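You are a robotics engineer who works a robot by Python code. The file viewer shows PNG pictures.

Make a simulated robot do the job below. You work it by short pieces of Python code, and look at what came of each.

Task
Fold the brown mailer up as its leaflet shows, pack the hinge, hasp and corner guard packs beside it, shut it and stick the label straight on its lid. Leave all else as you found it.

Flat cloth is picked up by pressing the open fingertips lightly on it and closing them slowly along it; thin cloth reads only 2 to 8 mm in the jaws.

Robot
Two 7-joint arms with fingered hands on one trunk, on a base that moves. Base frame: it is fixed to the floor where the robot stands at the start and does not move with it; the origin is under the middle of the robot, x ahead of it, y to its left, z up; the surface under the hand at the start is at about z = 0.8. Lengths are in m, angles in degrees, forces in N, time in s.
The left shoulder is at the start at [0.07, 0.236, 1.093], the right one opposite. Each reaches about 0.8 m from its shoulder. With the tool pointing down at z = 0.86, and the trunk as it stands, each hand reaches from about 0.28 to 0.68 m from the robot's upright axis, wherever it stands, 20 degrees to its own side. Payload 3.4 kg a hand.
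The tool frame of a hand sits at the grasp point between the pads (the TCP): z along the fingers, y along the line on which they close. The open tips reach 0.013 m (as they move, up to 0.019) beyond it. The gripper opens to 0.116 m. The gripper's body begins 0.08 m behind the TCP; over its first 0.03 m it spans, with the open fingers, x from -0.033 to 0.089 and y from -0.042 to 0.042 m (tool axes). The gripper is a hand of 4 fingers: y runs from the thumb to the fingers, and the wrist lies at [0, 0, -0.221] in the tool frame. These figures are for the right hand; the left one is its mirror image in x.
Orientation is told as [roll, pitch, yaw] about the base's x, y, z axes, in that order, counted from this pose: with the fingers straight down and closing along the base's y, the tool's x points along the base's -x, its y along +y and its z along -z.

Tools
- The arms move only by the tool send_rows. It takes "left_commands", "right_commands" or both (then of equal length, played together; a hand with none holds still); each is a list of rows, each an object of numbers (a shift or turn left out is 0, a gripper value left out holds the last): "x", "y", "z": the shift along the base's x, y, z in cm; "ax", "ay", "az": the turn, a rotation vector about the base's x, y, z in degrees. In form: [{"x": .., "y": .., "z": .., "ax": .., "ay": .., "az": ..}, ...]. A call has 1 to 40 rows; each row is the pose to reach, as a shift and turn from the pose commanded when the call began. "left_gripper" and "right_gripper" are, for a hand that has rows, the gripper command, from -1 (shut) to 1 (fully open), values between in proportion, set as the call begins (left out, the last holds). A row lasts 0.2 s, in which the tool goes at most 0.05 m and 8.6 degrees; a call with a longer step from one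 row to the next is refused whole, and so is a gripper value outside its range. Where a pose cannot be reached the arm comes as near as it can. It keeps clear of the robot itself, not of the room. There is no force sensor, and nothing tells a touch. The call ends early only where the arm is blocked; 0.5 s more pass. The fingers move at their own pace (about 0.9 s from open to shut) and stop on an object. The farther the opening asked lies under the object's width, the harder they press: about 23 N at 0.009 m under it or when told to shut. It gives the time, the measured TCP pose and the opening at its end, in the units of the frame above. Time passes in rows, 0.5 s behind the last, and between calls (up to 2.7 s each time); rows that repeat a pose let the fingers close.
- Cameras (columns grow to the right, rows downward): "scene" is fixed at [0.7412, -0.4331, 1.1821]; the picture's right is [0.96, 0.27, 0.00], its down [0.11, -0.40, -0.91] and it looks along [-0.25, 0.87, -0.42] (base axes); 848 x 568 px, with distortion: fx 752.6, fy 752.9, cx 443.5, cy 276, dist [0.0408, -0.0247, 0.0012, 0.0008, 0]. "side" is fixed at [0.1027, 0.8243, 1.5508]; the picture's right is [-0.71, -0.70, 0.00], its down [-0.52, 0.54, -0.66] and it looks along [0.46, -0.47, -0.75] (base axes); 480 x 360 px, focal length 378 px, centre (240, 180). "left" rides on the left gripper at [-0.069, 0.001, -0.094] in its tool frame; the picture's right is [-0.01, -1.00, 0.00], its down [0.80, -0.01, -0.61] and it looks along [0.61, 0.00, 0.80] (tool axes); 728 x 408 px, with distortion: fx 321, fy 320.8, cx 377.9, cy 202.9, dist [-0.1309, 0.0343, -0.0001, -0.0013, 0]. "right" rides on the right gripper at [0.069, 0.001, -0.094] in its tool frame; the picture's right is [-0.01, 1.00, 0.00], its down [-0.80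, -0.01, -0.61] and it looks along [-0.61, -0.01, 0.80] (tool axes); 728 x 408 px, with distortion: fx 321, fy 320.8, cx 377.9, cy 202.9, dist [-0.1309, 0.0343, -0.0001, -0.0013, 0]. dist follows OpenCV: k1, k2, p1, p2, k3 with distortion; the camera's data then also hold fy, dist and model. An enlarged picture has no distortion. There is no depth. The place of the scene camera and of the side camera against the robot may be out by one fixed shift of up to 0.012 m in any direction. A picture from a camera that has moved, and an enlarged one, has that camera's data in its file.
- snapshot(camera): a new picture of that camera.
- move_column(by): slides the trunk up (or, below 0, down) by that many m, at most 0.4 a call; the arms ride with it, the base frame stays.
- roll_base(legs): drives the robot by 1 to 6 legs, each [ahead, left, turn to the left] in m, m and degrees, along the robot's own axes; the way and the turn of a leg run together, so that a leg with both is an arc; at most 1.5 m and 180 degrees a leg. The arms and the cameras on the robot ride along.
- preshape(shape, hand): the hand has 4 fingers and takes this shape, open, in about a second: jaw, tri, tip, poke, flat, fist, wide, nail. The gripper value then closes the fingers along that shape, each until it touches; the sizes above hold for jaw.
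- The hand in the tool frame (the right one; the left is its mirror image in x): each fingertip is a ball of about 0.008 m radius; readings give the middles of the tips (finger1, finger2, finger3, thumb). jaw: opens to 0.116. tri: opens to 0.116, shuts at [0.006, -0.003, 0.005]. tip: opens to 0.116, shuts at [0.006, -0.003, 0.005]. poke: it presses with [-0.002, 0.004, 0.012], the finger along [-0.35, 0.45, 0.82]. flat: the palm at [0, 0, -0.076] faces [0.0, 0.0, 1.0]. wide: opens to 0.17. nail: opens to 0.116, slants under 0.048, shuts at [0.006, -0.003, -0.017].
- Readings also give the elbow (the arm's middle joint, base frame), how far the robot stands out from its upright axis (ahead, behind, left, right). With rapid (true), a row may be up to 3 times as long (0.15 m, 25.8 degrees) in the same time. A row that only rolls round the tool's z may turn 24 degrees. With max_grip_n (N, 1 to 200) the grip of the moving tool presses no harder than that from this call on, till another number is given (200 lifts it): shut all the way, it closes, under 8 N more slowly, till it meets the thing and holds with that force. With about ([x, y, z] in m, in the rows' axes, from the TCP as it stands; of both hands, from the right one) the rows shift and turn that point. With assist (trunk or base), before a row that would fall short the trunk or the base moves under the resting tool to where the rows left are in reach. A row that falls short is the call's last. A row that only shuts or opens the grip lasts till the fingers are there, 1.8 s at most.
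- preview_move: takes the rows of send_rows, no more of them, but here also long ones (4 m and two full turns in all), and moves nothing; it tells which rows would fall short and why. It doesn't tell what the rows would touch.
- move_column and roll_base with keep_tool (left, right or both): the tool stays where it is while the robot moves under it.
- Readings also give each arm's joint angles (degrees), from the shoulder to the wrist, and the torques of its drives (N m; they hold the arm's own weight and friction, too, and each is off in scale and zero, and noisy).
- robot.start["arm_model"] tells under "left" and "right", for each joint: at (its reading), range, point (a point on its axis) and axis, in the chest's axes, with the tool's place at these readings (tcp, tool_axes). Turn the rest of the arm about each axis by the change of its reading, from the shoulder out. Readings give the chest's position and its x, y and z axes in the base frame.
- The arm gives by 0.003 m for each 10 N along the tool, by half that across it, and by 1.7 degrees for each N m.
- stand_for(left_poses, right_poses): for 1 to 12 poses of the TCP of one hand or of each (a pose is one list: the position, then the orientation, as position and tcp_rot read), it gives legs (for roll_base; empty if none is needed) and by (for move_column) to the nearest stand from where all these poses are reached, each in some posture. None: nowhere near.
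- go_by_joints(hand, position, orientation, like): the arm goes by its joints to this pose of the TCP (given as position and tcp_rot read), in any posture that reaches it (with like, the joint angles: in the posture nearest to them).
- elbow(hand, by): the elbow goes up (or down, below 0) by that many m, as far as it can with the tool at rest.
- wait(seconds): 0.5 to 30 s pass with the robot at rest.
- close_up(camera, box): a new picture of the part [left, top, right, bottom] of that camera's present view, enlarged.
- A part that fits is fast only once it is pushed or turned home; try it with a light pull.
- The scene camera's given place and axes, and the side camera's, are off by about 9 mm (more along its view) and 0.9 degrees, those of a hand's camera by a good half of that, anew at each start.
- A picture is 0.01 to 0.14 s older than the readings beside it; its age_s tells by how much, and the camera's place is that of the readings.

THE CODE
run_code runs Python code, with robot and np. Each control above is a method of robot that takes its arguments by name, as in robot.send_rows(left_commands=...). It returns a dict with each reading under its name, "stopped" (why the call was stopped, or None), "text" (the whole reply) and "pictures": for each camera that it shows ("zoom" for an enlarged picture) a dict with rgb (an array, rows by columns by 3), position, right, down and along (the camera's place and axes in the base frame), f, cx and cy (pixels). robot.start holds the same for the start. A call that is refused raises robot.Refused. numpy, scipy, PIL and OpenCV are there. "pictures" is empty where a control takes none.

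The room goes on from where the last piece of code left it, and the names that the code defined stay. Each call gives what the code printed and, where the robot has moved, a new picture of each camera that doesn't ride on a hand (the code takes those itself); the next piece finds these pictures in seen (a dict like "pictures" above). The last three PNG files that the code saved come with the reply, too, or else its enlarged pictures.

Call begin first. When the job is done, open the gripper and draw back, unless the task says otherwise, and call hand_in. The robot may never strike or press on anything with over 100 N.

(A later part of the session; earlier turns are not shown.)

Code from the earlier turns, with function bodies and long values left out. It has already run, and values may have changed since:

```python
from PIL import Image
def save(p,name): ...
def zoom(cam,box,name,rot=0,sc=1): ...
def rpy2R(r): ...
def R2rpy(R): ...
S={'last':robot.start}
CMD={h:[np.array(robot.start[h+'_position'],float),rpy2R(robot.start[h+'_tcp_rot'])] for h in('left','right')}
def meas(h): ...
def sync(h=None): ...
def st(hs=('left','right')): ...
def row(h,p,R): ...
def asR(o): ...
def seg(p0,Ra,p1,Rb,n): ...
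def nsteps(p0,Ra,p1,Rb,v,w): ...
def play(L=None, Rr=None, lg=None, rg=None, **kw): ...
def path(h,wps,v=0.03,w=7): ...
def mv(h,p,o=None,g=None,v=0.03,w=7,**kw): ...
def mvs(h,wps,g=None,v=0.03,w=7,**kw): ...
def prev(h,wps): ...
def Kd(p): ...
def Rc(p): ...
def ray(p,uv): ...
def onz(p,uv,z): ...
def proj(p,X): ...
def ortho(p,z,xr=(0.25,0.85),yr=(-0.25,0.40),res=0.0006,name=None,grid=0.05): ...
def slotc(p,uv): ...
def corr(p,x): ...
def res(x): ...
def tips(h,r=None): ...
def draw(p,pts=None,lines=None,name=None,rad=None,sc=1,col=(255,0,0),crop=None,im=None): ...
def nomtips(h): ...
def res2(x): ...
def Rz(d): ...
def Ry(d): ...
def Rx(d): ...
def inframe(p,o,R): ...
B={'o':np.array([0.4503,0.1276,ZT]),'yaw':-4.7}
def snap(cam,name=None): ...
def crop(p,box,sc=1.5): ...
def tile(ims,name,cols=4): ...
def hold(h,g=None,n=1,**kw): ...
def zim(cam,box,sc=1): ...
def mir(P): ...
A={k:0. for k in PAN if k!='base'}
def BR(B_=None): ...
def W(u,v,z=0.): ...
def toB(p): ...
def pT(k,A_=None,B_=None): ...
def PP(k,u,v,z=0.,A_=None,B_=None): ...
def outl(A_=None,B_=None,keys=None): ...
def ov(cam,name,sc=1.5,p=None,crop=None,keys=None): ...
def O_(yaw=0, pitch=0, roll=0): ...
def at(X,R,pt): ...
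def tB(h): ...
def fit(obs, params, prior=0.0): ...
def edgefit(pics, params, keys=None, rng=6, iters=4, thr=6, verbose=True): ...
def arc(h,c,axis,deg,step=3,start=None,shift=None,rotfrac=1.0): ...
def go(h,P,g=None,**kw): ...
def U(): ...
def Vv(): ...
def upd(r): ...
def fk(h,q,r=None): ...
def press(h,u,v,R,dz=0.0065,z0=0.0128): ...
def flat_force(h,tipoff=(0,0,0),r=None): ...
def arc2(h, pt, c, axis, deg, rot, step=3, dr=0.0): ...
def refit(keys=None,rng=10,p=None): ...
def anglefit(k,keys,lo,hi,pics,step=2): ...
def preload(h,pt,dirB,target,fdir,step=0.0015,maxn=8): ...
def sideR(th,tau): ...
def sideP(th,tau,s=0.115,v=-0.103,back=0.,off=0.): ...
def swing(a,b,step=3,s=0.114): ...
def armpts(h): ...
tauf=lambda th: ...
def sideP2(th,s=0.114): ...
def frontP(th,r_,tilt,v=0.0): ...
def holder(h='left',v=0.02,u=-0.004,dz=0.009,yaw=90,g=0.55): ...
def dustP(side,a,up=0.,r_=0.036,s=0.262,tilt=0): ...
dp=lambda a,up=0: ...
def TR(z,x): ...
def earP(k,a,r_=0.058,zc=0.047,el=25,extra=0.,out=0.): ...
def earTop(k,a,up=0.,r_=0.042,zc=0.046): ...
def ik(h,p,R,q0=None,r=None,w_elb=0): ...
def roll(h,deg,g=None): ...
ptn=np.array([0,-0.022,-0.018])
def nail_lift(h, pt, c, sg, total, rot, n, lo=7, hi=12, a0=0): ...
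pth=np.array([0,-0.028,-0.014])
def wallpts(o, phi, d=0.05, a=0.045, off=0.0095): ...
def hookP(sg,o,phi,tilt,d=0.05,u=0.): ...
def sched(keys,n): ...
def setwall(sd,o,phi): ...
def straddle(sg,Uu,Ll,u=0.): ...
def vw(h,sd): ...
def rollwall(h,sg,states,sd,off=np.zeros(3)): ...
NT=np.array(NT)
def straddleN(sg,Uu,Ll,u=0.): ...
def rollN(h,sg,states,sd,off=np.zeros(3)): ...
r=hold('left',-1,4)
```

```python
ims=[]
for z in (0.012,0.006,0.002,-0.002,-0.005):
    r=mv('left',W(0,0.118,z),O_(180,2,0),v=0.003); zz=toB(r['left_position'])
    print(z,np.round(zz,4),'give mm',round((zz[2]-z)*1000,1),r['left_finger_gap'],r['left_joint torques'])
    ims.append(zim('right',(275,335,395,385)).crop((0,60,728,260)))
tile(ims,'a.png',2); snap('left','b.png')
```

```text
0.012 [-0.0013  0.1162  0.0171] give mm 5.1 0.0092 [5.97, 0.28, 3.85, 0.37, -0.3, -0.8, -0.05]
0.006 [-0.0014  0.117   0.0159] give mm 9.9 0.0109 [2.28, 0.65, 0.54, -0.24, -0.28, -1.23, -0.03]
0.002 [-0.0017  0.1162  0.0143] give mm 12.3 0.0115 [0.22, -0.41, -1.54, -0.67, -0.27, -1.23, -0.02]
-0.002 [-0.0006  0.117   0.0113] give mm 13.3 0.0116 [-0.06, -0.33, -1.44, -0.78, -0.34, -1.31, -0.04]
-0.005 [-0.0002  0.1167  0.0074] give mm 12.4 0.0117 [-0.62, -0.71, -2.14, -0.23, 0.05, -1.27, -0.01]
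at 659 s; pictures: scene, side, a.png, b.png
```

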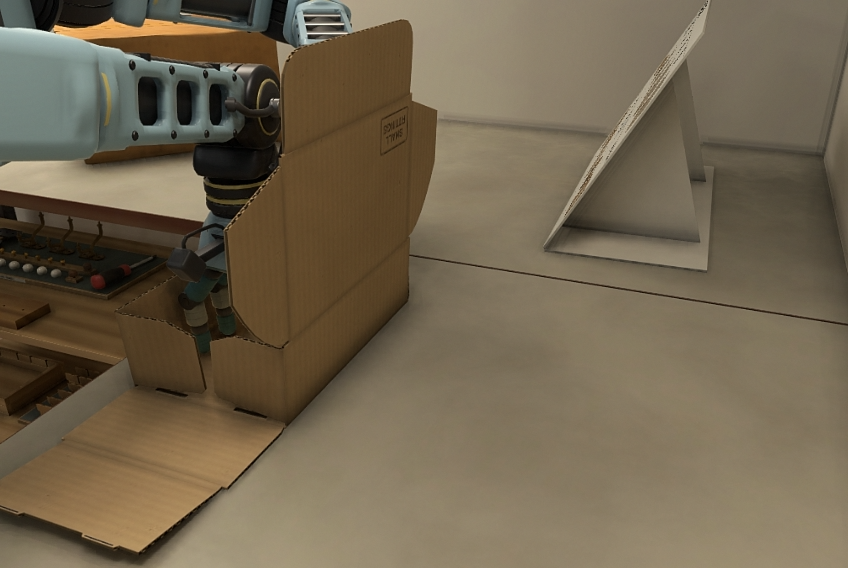

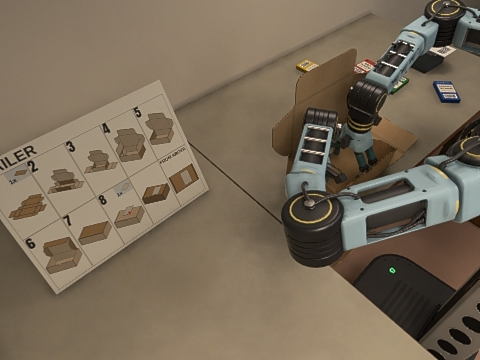

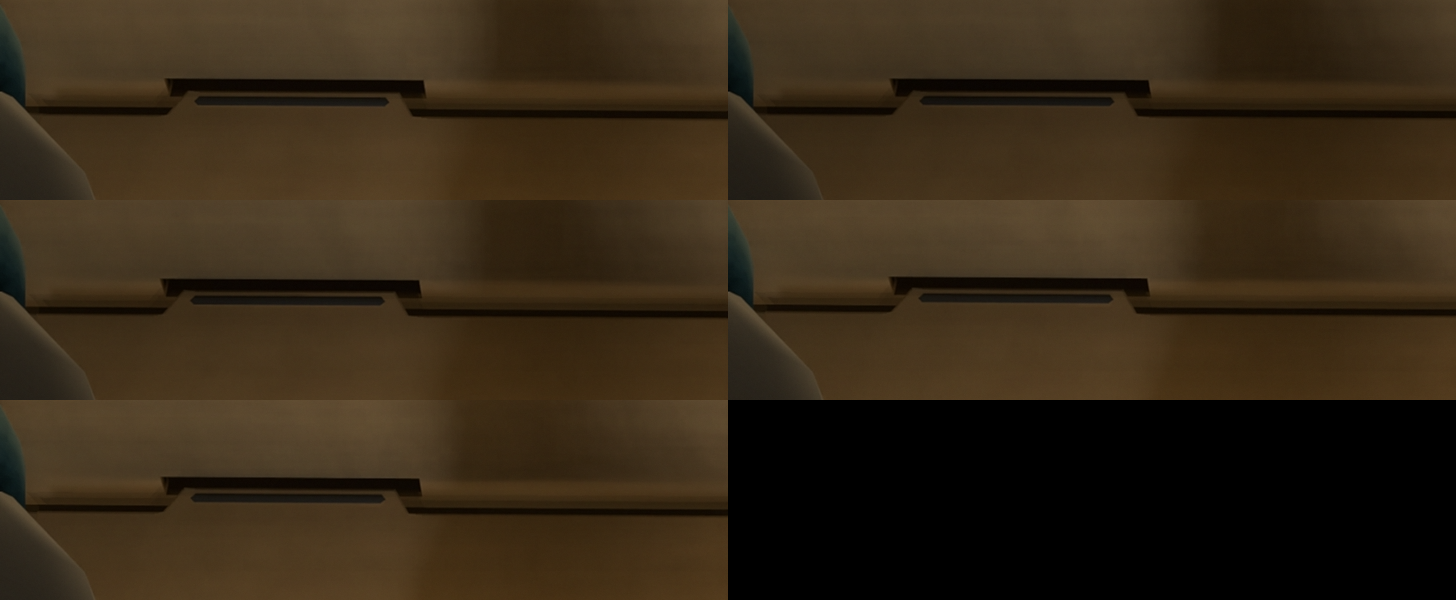

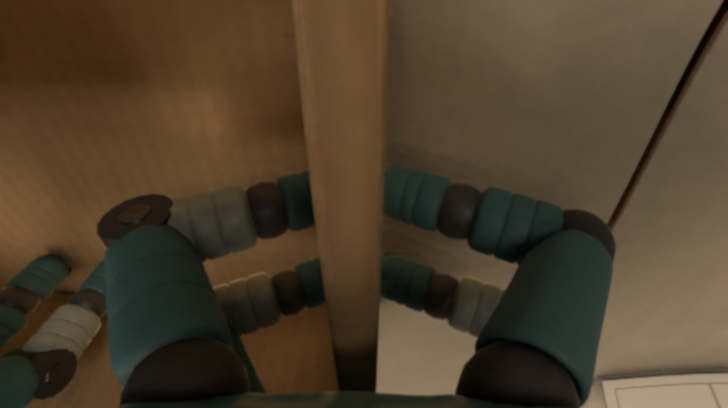

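```python
ims=[]
r=hold('left',-1,3,max_grip_n=5); print(toB(r['left_position']),r['left_finger_gap'],r['left_joint torques'],tB('left'))
ims.append(zim('right',(275,335,395,385)).crop((0,60,728,260)))
for z in (-0.007,-0.009,-0.011):
    r=mv('left',W(0,0.118,z),O_(180,2,0),v=0.003); zz=toB(r['left_position'])
    print(z,np.round(zz,4),'give mm',round((zz[2]-z)*1000,1),r['left_finger_gap'],r['left_joint torques'])
    ims.append(zim('right',(275,335,395,385)).crop((0,60,728,260)))
    if zz[2]-z>0.016: break
tile(ims,'a.png',2); snap('left','b.png')
```

```text
[-0.0005  0.1172  0.0009] 0.0103 [5.31, -0.06, 3.14, 1.21, 0.22, -0.68, 0.0] [[-0.019   0.1062  0.0219]
 [ 0.0191  0.1072  0.0205]
 [ 0.019   0.1278  0.0211]
 [-0.019   0.1278  0.0207]]
-0.007 [ 0.0001  0.1161 -0.0012] give mm 5.8 0.0103 [5.06, 1.68, 2.9, 1.33, 0.07, -0.32, -0.03]
-0.009 [-0.0019  0.116  -0.0024] give mm 6.6 0.0103 [3.97, 1.35, 1.67, 0.76, 0.14, -0.3, -0.02]
-0.011 [ 0.0003  0.1148 -0.004 ] give mm 7.0 0.0103 [3.94, 0.14, 1.24, 1.44, 0.3, -0.92, 0.0]
at 662 s; pictures: scene, side, a.png, b.png
```

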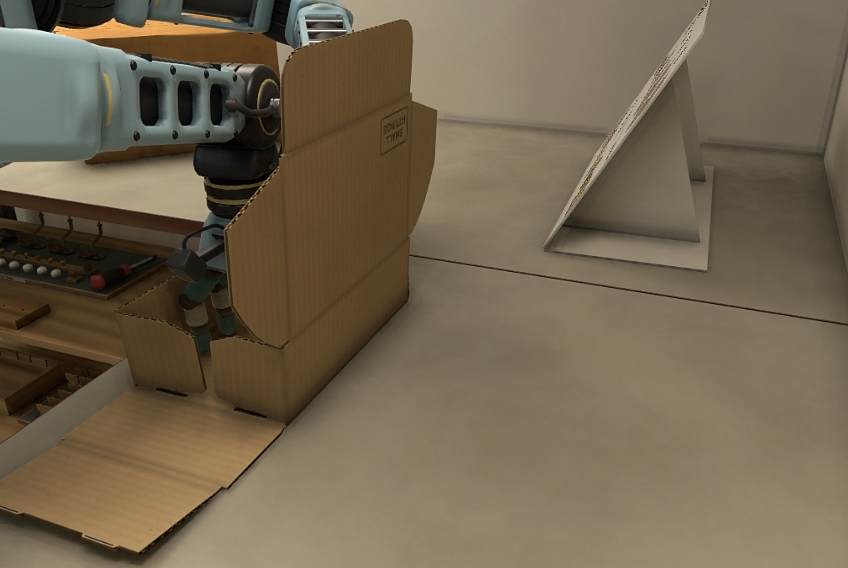

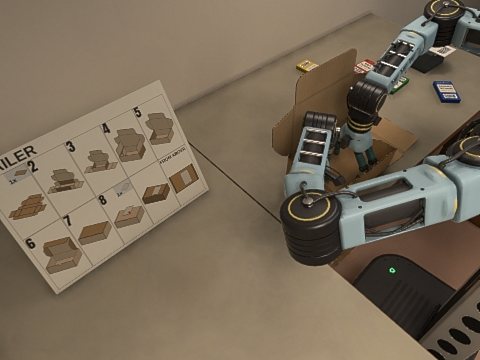

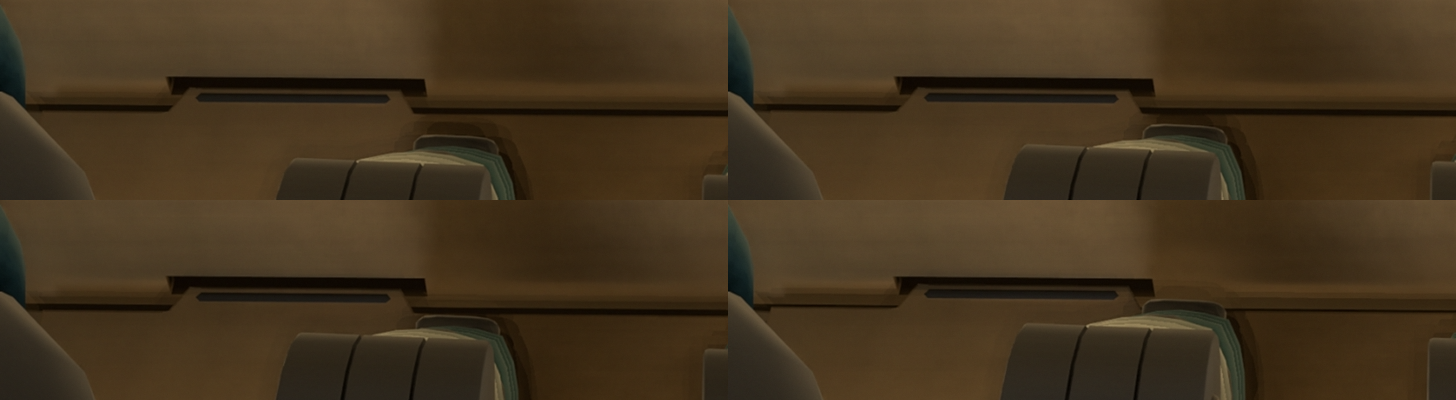

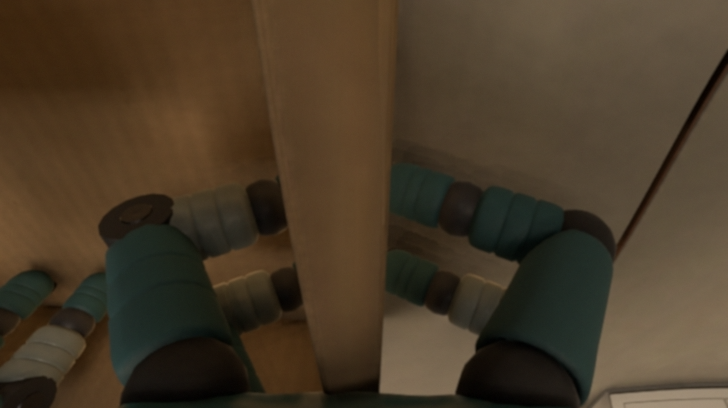

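```python
ims=[]
for z in (-0.013,-0.015,-0.017,-0.019,-0.021,-0.023):
    r=mv('left',W(0,0.1185,z),O_(180,2,0),v=0.003); zz=toB(r['left_position'])
    print(z,np.round(zz,4),'give mm',round((zz[2]-z)*1000,1),r['left_finger_gap'],r['left_joint torques'],tB('left')[:,2])
    ims.append(zim('right',(275,335,395,385)).crop((0,60,728,260)))
    if zz[2]-z>0.015: break
tile(ims,'a.png',2); snap('left','b.png')
```

```text
-0.013 [ 0.0004  0.1148 -0.0043] give mm 8.7 0.0103 [2.49, 0.76, 0.49, 0.62, 0.17, -0.77, -0.08] [0.0166 0.0134 0.0147 0.0154]
-0.015 [ 0.0015  0.1156 -0.0047] give mm 10.3 0.01 [1.96, 1.27, 0.27, 0.46, 0.13, -0.59, 0.05] [0.0162 0.013  0.0142 0.015 ]
-0.017 [ 0.0004  0.1173 -0.0048] give mm 12.2 0.01 [0.05, 1.41, -1.47, 0.35, 0.42, -0.14, -0.02] [0.0161 0.0129 0.0141 0.0149]
-0.019 [ 0.0006  0.1173 -0.0051] give mm 13.9 0.0099 [-1.04, 1.87, -2.71, -0.16, 0.28, -0.09, 0.03] [0.0157 0.0127 0.0137 0.0145]
-0.021 [ 0.0008  0.1173 -0.0053] give mm 15.7 0.0099 [-2.1, 0.99, -3.96, -1.25, 0.24, -0.12, 0.01] [0.0154 0.0125 0.0138 0.0143]
at 665 s; pictures: scene, side, a.png, b.png
```

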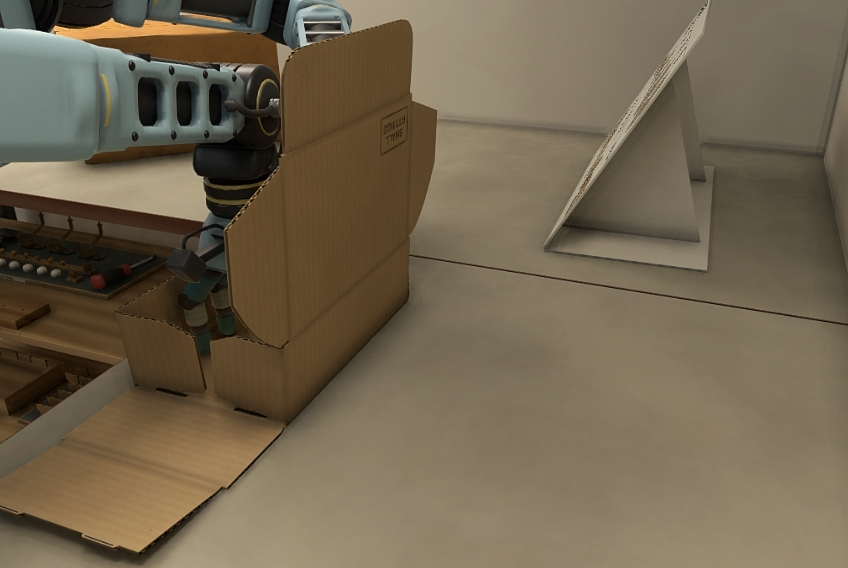

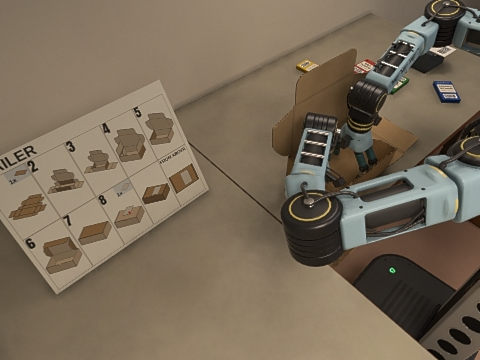

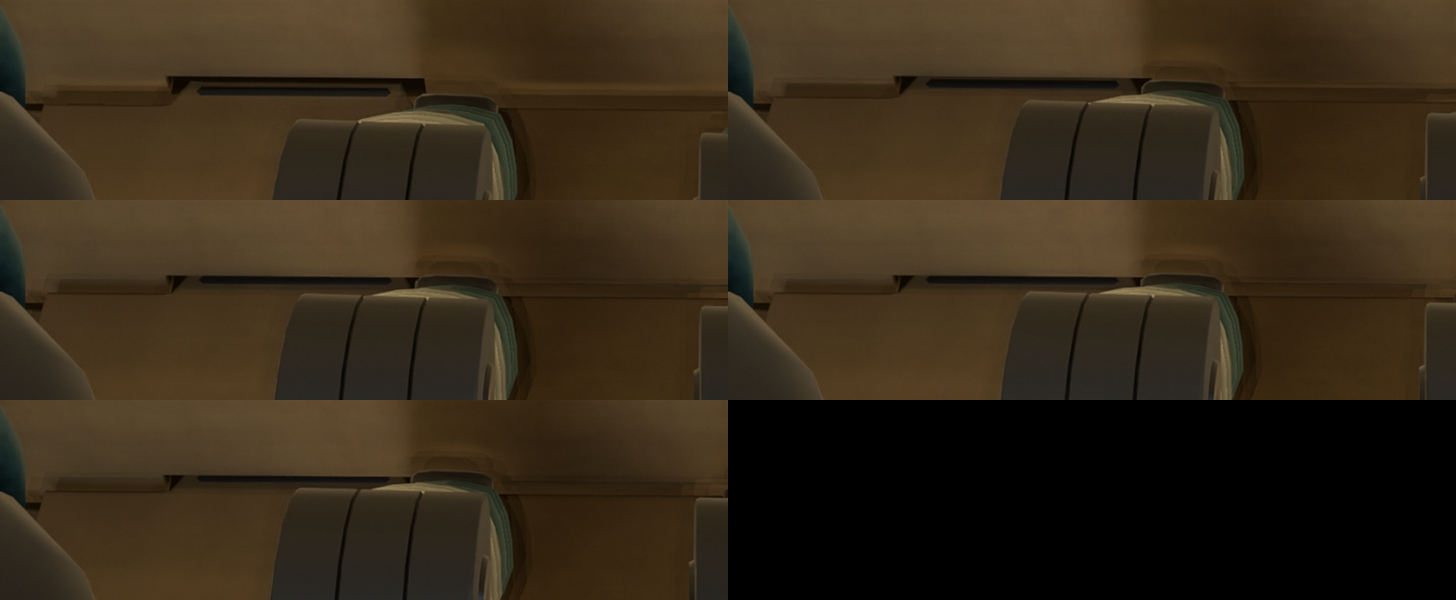

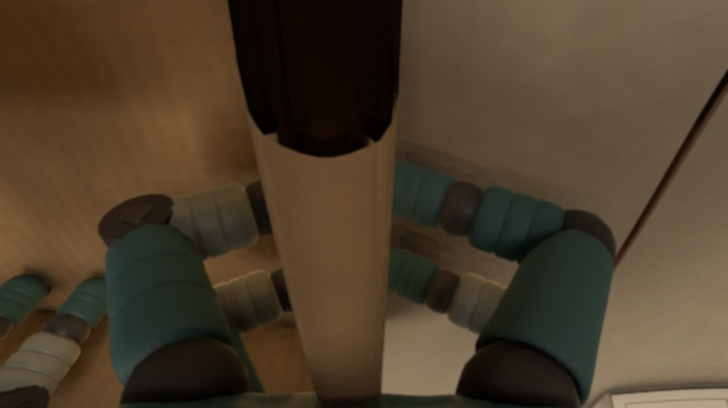

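```python
ims=[]
def zt(): ims.append(zim('right',(275,335,485,400)).crop((0,100,728,230)))
r=hold('left',-0.6,3); print(toB(r['left_position']),r['left_finger_gap'],r['left_joint torques']); zt()
for z in (-0.024,-0.015,-0.008,0.0,0.008):
    r=mv('left',W(0,0.1185,z),O_(180,2,0),v=0.003); zz=toB(r['left_position'])
    print(z,np.round(zz,4),'give mm',round((zz[2]-z)*1000,1),r['left_finger_gap'],r['left_joint torques'],tB('left')[[0,3],1]); zt()
tile(ims,'a.png',2); snap('left','b.png')
```

```text
[ 0.0013  0.1163 -0.0055] 0.0234 [-1.72, 1.61, -3.84, -1.07, 0.42, 0.42, -0.01]
-0.024 [ 0.0014  0.1162 -0.0059] give mm 18.1 0.0234 [-3.73, 2.08, -5.78, -1.93, 0.34, 0.42, 0.04] [0.0958 0.1341]
-0.015 [ 0.0009  0.1167 -0.005 ] give mm 10.0 0.0231 [3.71, 2.23, 1.06, 0.03, 0.29, 0.18, -0.03] [0.0963 0.1346]
-0.008 [-0.0001  0.1167 -0.0057] give mm 2.3 0.0227 [7.91, 1.9, 4.57, 0.64, 0.01, 0.23, 0.02] [0.0963 0.1346]
0.0 [-0.0005  0.1166  0.0005] give mm 0.5 0.0232 [9.01, 2.06, 5.84, 1.67, 0.08, 0.12, -0.03] [0.0961 0.1344]
0.008 [-0.      0.1166  0.0101] give mm 2.1 0.0232 [8.98, 1.12, 5.76, 1.6, 0.11, 0.09, 0.05] [0.0962 0.1345]
at 671 s; pictures: scene, side, a.png, b.png
```

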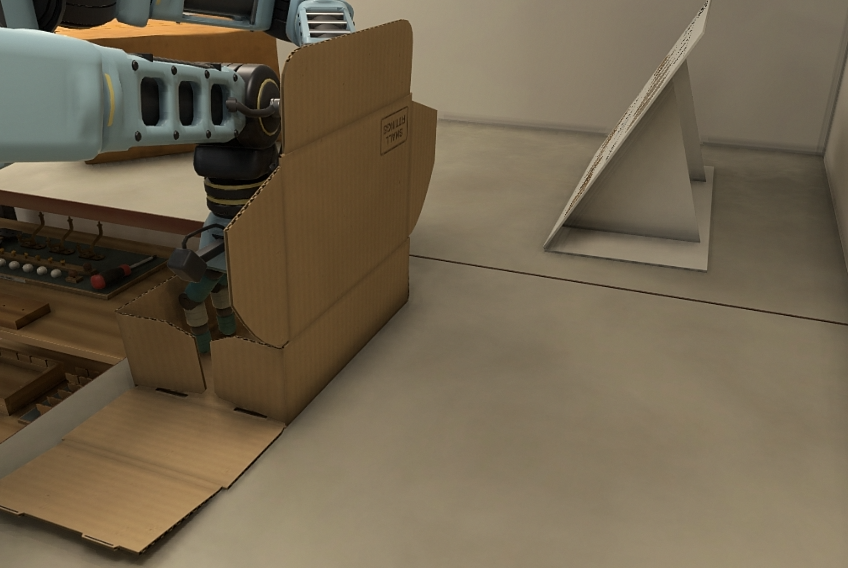

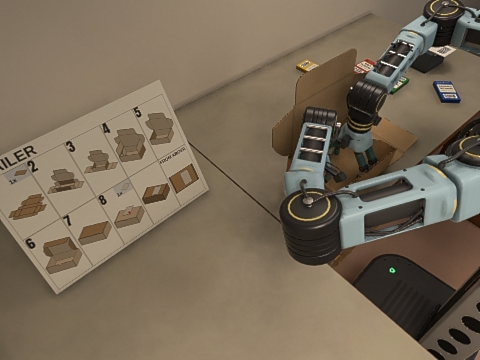

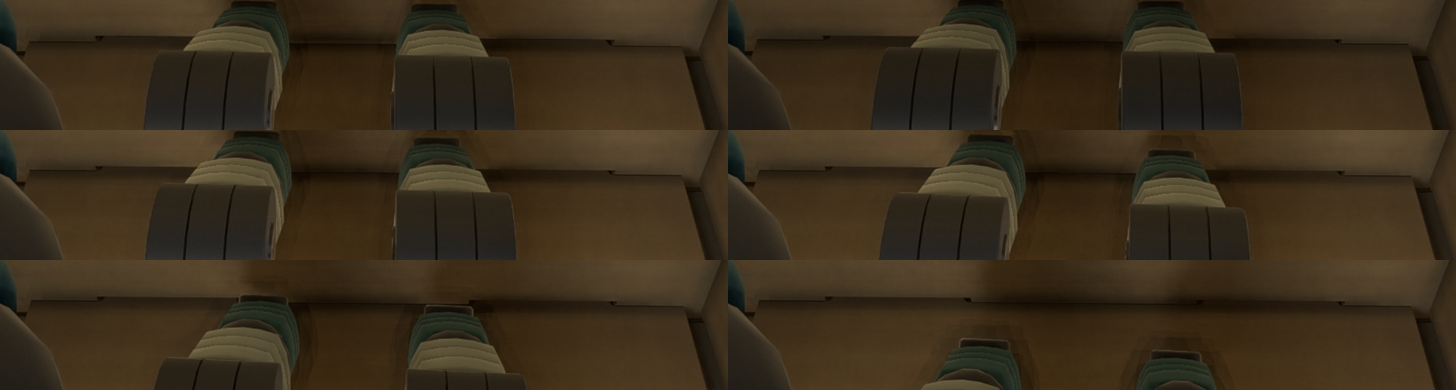

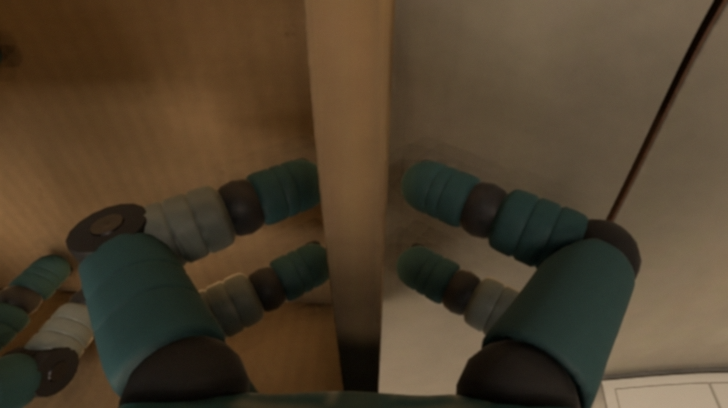

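```python
hold('left',0.0,3); mv('left',W(0,0.1185,0.05),O_(180),v=0.01); mv('left',W(-0.01,0.125,0.115),v=0.02)
setwall('L',90,180)
zim('right',(275,335,485,400)).resize((1456,818),Image.LANCZOS).save('a.png')
tile([vw('left','L'),vw('right','L')],'b.png',2)
```

```text
at 675 s; pictures: scene, side, a.png, b.png
```

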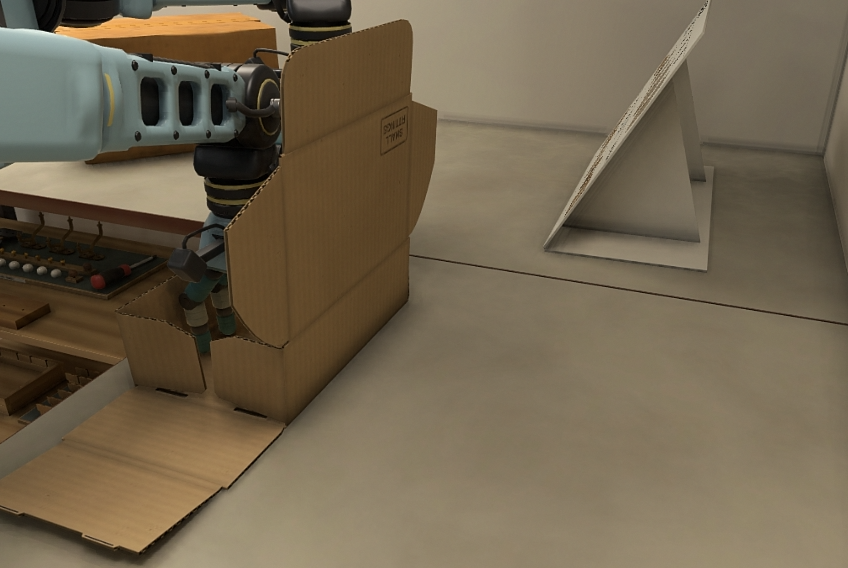

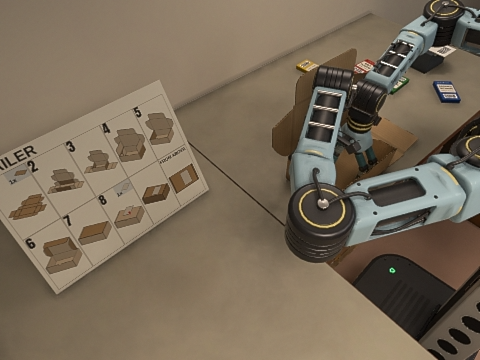

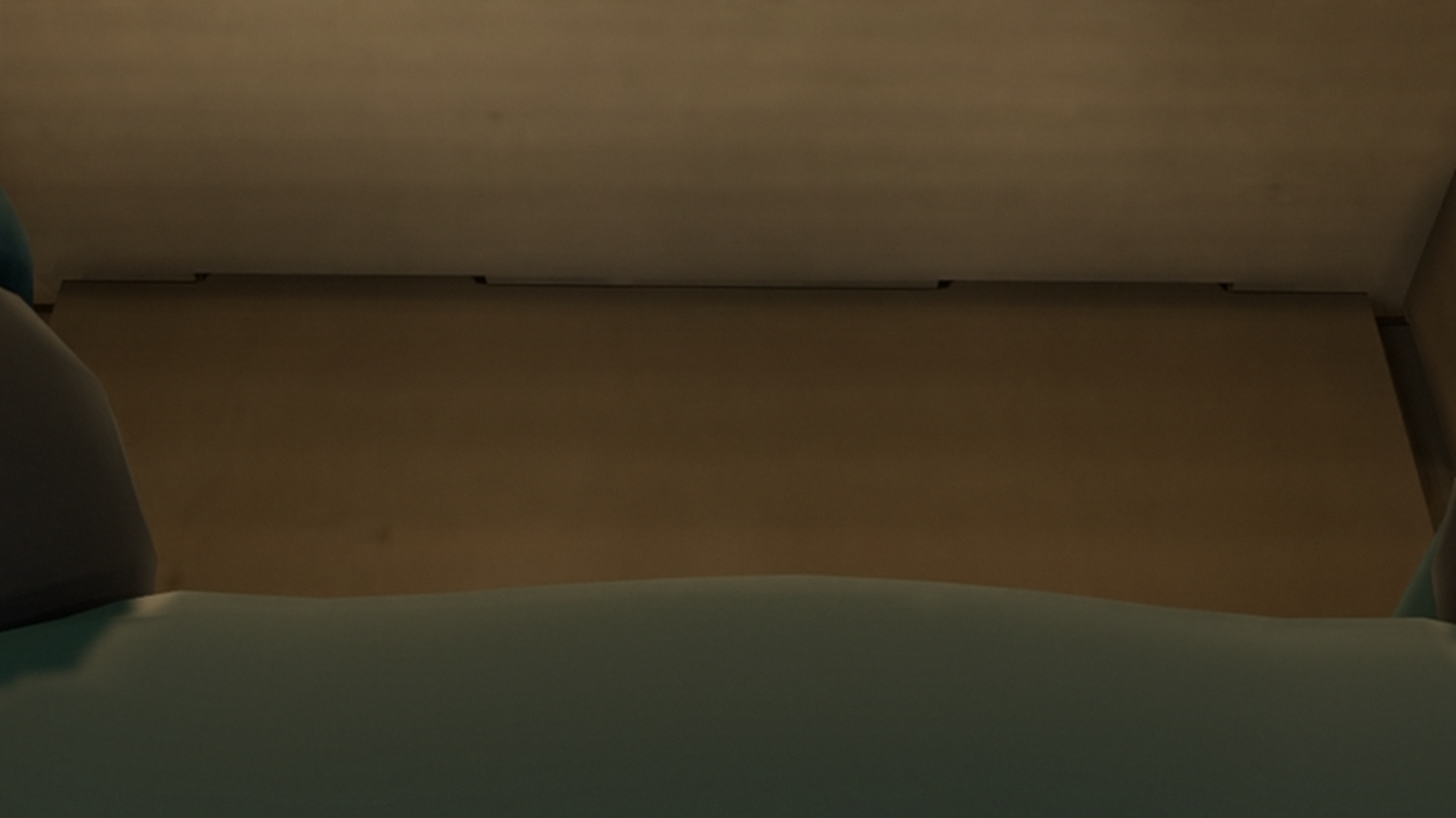

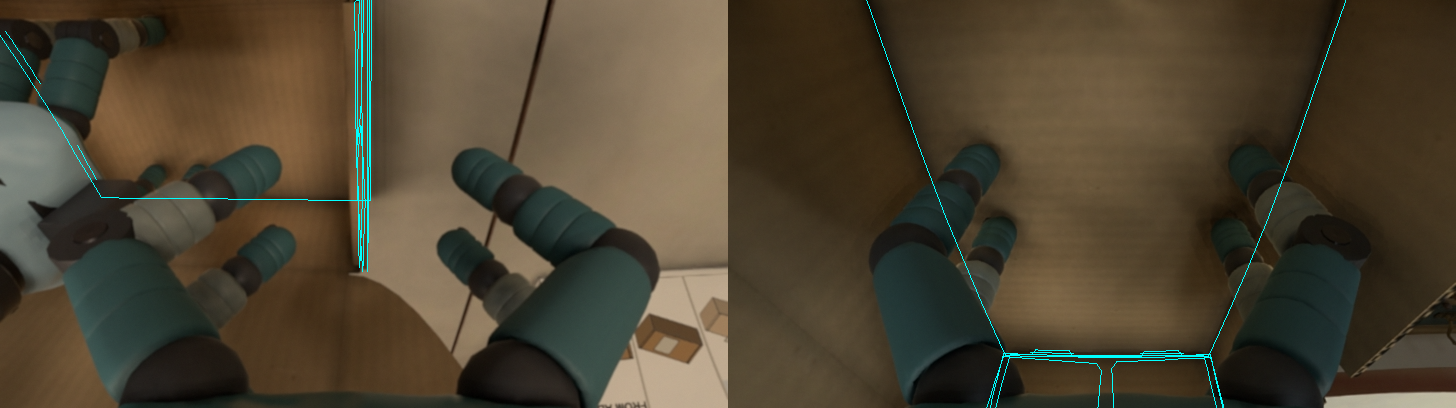

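```python
mv('right',W(-0.004,-0.03,0.03),v=0.01); mv('right',W(-0.02,-0.03,0.125),v=0.03); sync()
mvs('right',[(W(-0.04,-0.12,0.13),O_(60)),(W(-0.04,-0.25,0.12),O_(0))],v=0.03)
upd(robot.preshape(shape='jaw',hand='left')); hold('left',0.55,2,max_grip_n=23)
mvs('left',[(W(-0.03,0.11,0.135),O_(150)),(W(-0.03,0.05,0.135),O_(90))],v=0.03); sync(); st()
pr=snap('right'); ps=snap('scene'); pl=snap('left')
edgefit([ps,pr],['x','y','yaw','iR'],keys=['oR','iR'],rng=6)
tile([draw(pr,lines=outl(keys=['oR','iR','eKR','eFR','base','F']),col=(0,255,255)),draw(pl,lines=outl(keys=['oR','iR','eKR','eFR','base','F']),col=(0,255,255))],'a.png',2)
draw(ps,lines=outl(),col=(0,255,255),name='b.png',sc=1.3)
```

```text
left [0.3817, 0.1924, 0.9368] [0.0, 0.0, 84.4] gap 0.0907 err [0. 0. 0.] q [82.3, 54.1, -74.8, 135.0, -86.9, 99.5, 74.8] elb [0.3005, 0.4846, 1.1077]
right [0.3456, -0.1064, 0.9243] [-0.1, 0.2, -5.0] gap 0.0884 err [0. 0. 0.] q [104.3, 56.3, -98.6, 142.6, 97.6, -85.8, 0.6] elb [0.2944, -0.4092, 1.1632]
edgefit {'x': 0.4065, 'y': 0.1441, 'yaw': -5.0223, 'iR': 7.8656} 71 med 0.56
at 688 s; pictures: scene, side, a.png, b.png
```

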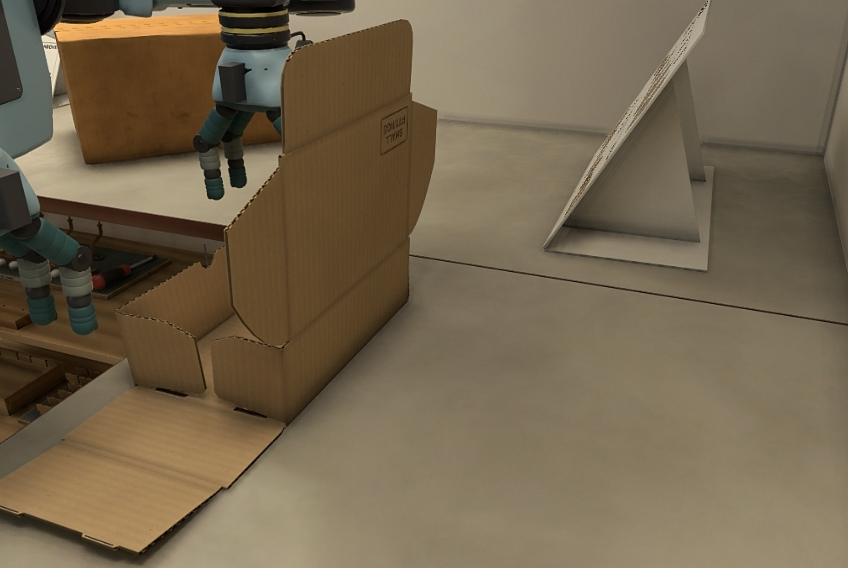

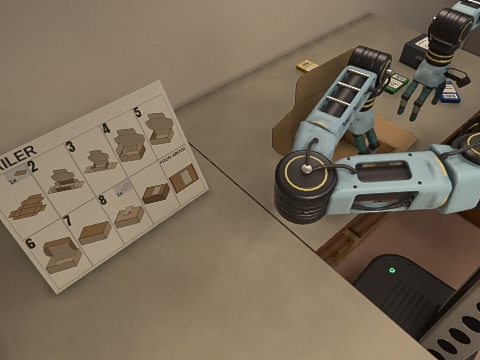

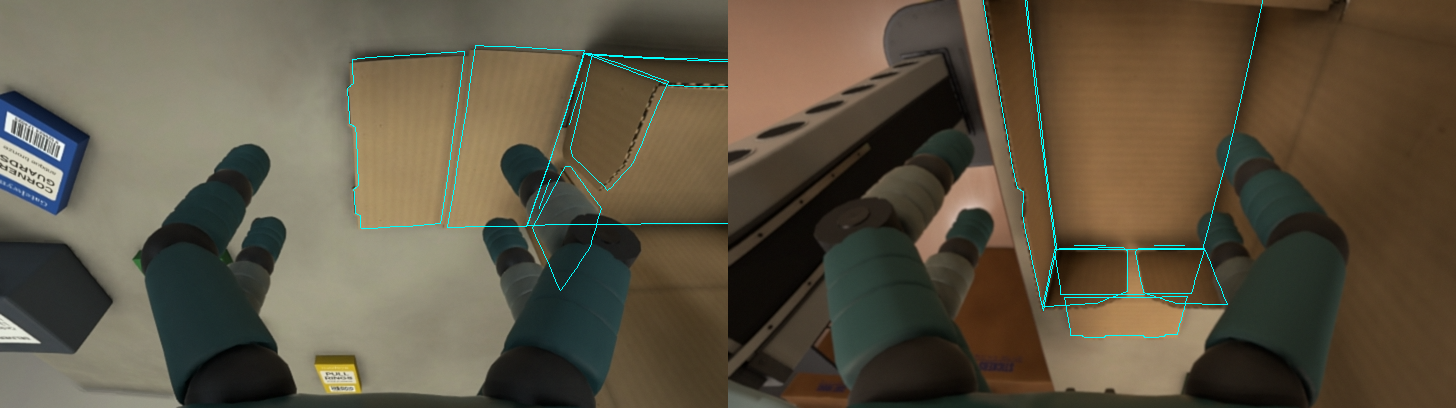

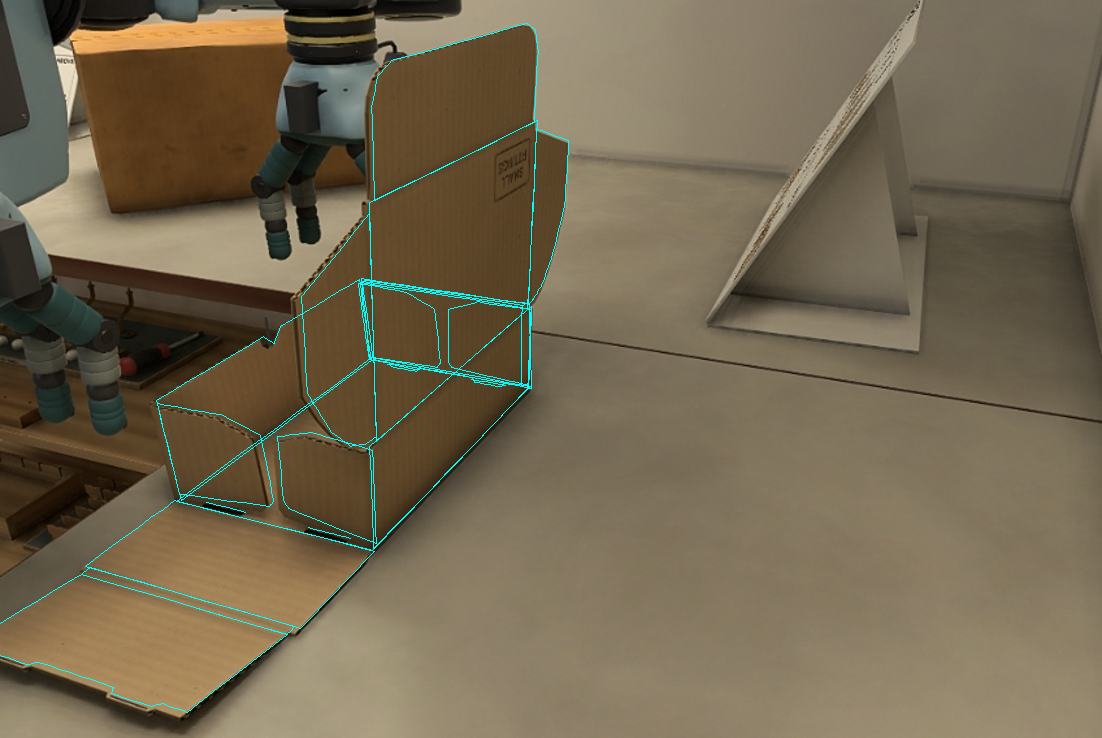

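```python
holder('left',v=0.03,u=-0.004,dz=0.012); print(tB('left'))
upd(robot.preshape(shape='nail',hand='right')); hold('right',-0.5,3,max_grip_n=23)
Rn=O_(0,0,10)
mv('right',at(W(0,-0.298,0.04),Rn,ptn),Rn,v=0.025); sync('right')
mv('right',at(W(0,-0.298,0.012),Rn,ptn),Rn,v=0.008); mv('right',at(W(0,-0.296,0.0062),Rn,ptn),Rn,v=0.003); print(tB('right'),flat_force('right',ptn))
mv('right',at(W(0,-0.286,0.0062),Rn,ptn),Rn,v=0.003); print(tB('right'),flat_force('right',ptn))
print(preload('right',ptn,(0,1,0),8,(0,1,0))); print(tB('right'))
tile([vw('right','R'),zim('scene',(0,440,220,568)).resize((728,424))],'a.png',2)
```

```text
[[-0.0564  0.0516  0.0095]
 [-0.0555  0.0143  0.0086]
 [ 0.0498  0.0129  0.0082]
 [ 0.0515  0.0518  0.0086]]
[[-0.0206 -0.2497  0.0139]
 [ 0.018  -0.2526  0.0141]
 [ 0.0176 -0.2961  0.0055]
 [-0.02   -0.2942  0.0061]] [-0.3 -0.2 -0. ]
[[-0.021  -0.2393  0.0143]
 [ 0.0176 -0.2419  0.0145]
 [ 0.0176 -0.2854  0.0059]
 [-0.0203 -0.2848  0.0072]] [0.5 1.5 0.1]
[0.7 8.9 0.6]
[[-0.02   -0.2377  0.0147]
 [ 0.0186 -0.2403  0.0149]
 [ 0.0185 -0.2852  0.0071]
 [-0.0193 -0.2831  0.0075]]
at 704 s; pictures: scene, side, a.png
```

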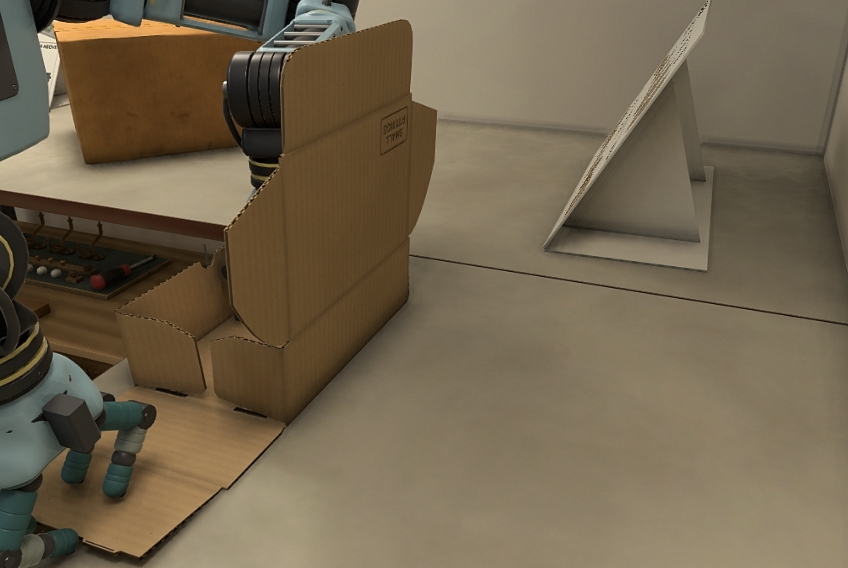

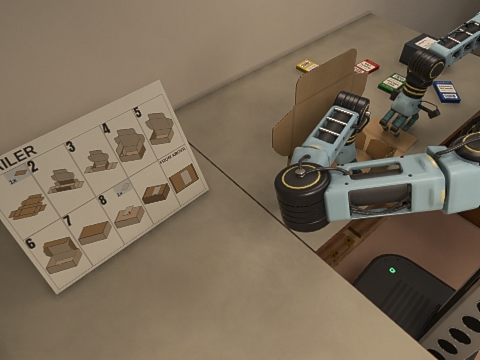

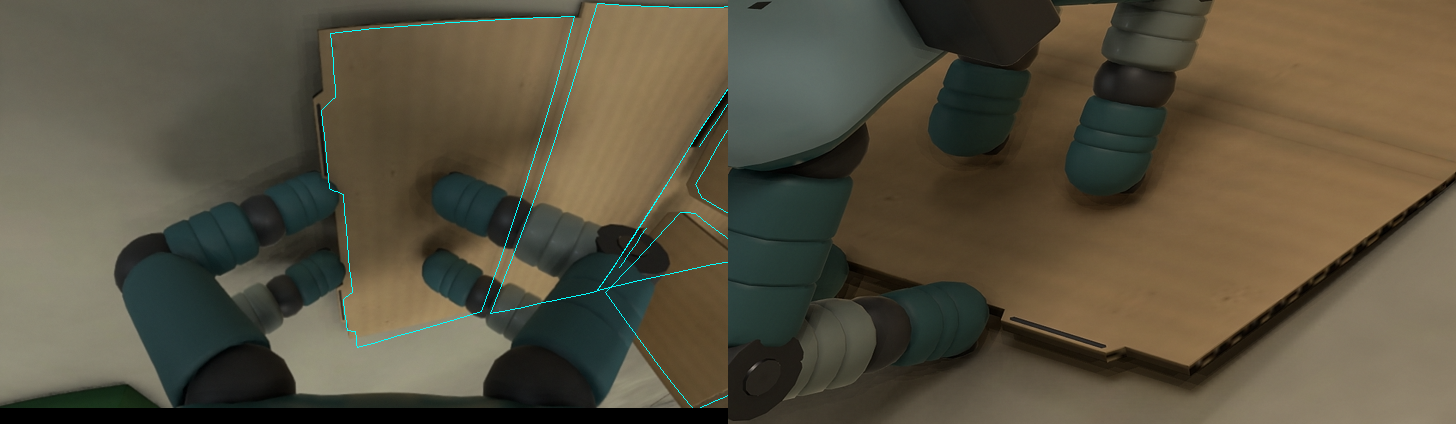

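```python
print(preload('right',ptn,(0,1,0),11.5,(0,1,0)))
ok=nail_lift('right',ptn,W(0,-0.2005,-0.001),-1,55,46,9,lo=10.5,hi=16,a0=6); print(ok); st(['right'])
vw('right','R').save('a.png')
```

```text
[ 1.6 16.4  1.1]
12 14.4 [ 0.0186 -0.2814  0.0156]
18 12.1 [ 0.0179 -0.2804  0.0247]
24 11.1 [ 0.0184 -0.2775  0.0335]
30 11.7 [ 0.0169 -0.2726  0.0405]
37 13.8 [ 0.0182 -0.2679  0.0496]
43 11.1 [ 0.0178 -0.2621  0.0568]
49 14.6 [ 0.0175 -0.2571  0.0616]
55 12.1 [ 0.0174 -0.2497  0.0686]
61 11.5 [ 0.0176 -0.241   0.0719]
True
right [0.3851, -0.0877, 0.8467] [-36.0, -0.1, -5.1] gap 0.0286 err [-1.   0.5  3.7] q [95.7, 14.4, -114.3, 109.9, 93.3, -102.1, 9.4] elb [0.391, -0.2366, 1.1478]
at 717 s; pictures: scene, side, a.png
```

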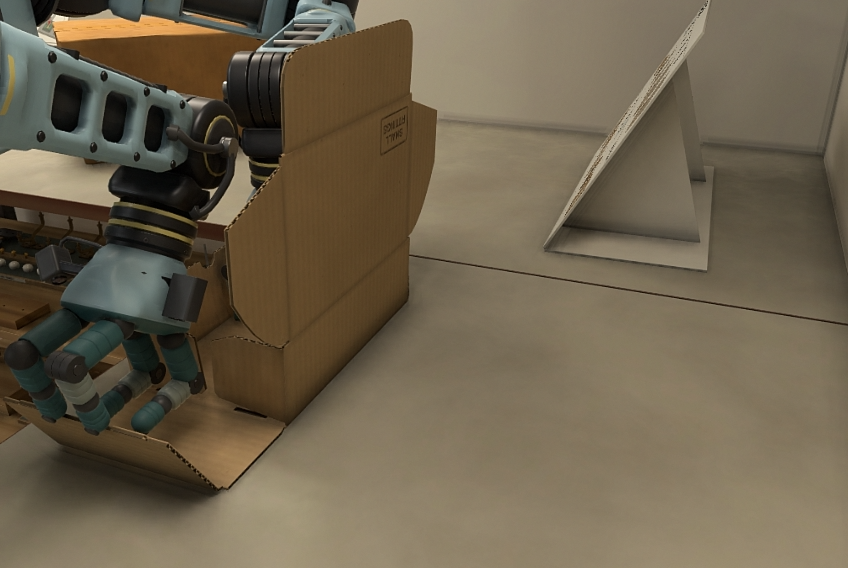

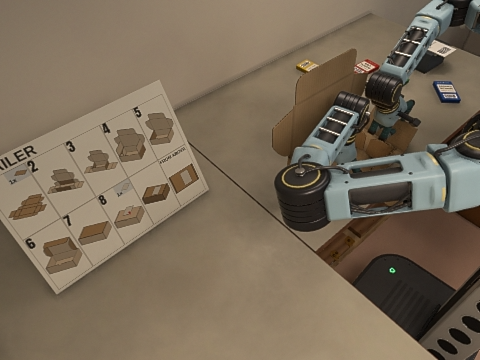

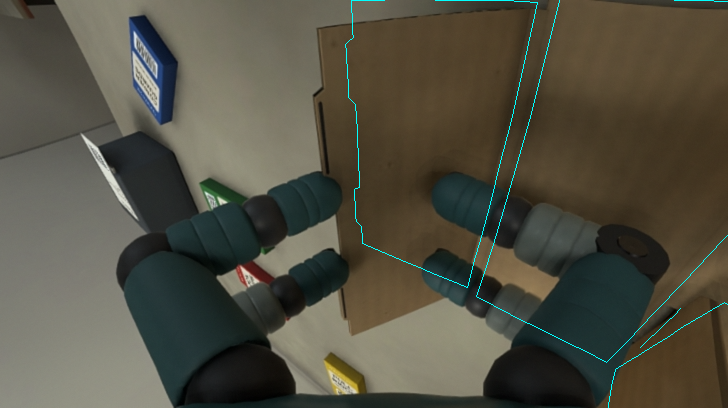

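```python
a=np.radians(61); mv('right',CMD['right'][0]+Rz(B['yaw'])@np.array([0,-np.cos(a),np.sin(a)])*0.012,v=0.003)
mv('right',CMD['right'][0]+[0,0,0.03],v=0.015)
Rh=O_(0,0,28)
mv('right',at(W(0,-0.305,0.085),Rh,pth),Rh,g=-0.2,v=0.025); sync('right')
pr=snap('right'); ps=snap('scene')
A['sR']=12; anglefit('iR',['iR'],0,40,[pr,ps],1); edgefit([ps,pr],['x','y','yaw','iR','oR'],keys=['oR','iR'],rng=4)
draw(pr,lines=outl(keys=['oR','iR','eKR','eFR','base','F']),col=(0,255,255),name='a.png')
draw(ps,lines=outl(),col=(0,255,255),name='b.png',sc=2,crop=(0,280,420,568))
```

```text
edgefit {'x': 0.4063, 'y': 0.1443, 'yaw': -5.1774, 'iR': 11.6609, 'oR': -0.8203} 53 med 0.32
at 723 s; pictures: scene, side, a.png, b.png
```

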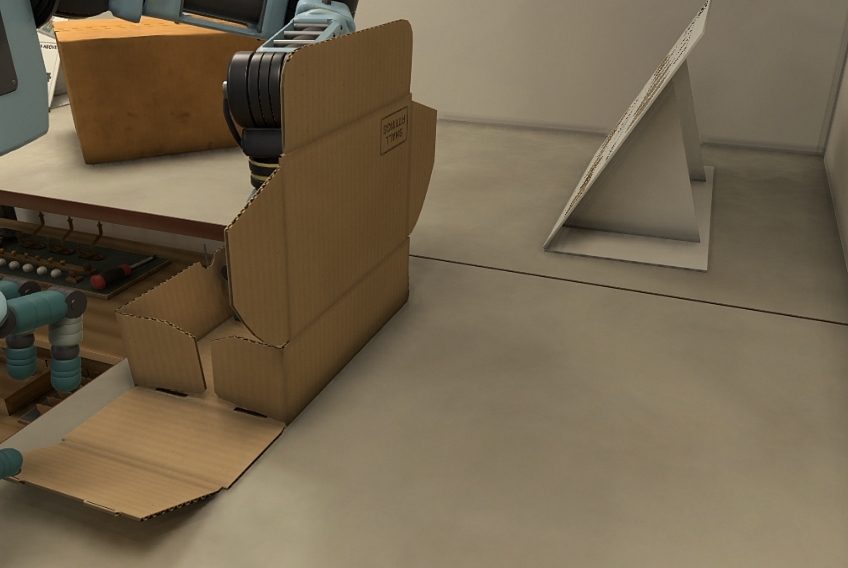

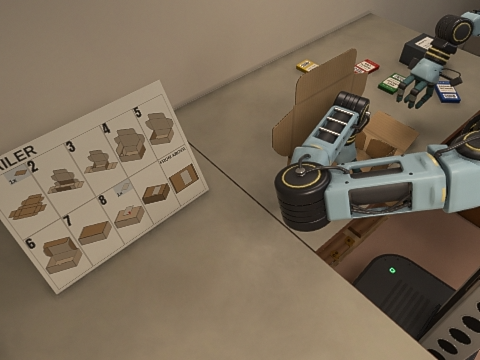

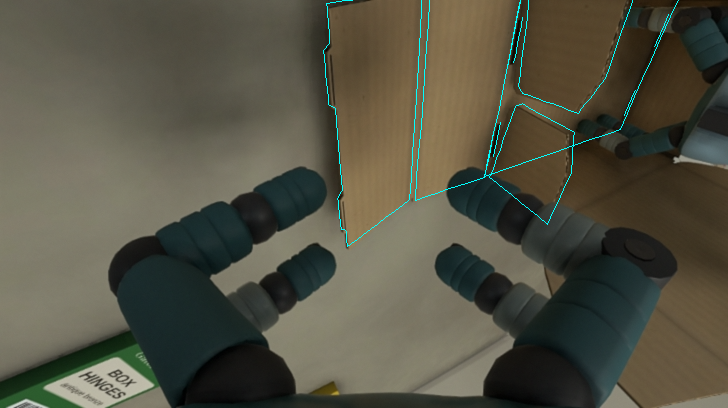

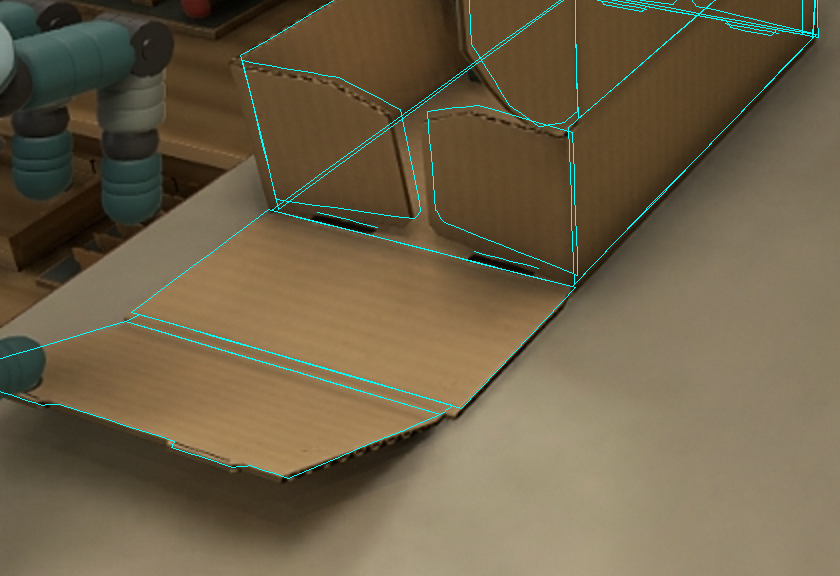

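```python
A['oR']=0
P=hookP(-1,0,24,28); out=Rz(B['yaw'])@np.array([0,-1,0])
mvs('right',[(P[0]+out*0.045+[0,0,0.01],P[1])],v=0.02); mvs('right',[(P[0]+out*0.04,P[1])],v=0.005); mvs('right',[P],v=0.006); print(tB('right')[2:],flat_force('right',pth))
for k0,k1 in [((0,24,28),(25,48,28)),((25,48,28),(60,54,28)),((60,54,28),(88,58,24))]:
    go('right',[hookP(-1,*k) for k in sched([k0,k1],10)]); setwall('R',k1[0],k1[1]); print(k1,tB('right')[2],flat_force('right',pth),S['last']['stopped'])
vw('right','R').save('a.png'); ov('scene','b.png',sc=1.2,keys=['oR','iR'])
```

```text
[[ 0.0203 -0.2517  0.0115]
 [-0.0187 -0.2523  0.0116]] [1.  0.2 0.1]
(25, 48, 28) [ 0.0199 -0.2166  0.0823] [-0.2  1.   0.4] None
(60, 54, 28) [ 0.0191 -0.1463  0.1212] [-0.3  1.4  0.5] None
(88, 58, 24) [ 0.0184 -0.0846  0.1166] [0.1 1.7 0.5] None
at 736 s; pictures: scene, side, a.png, b.png
```

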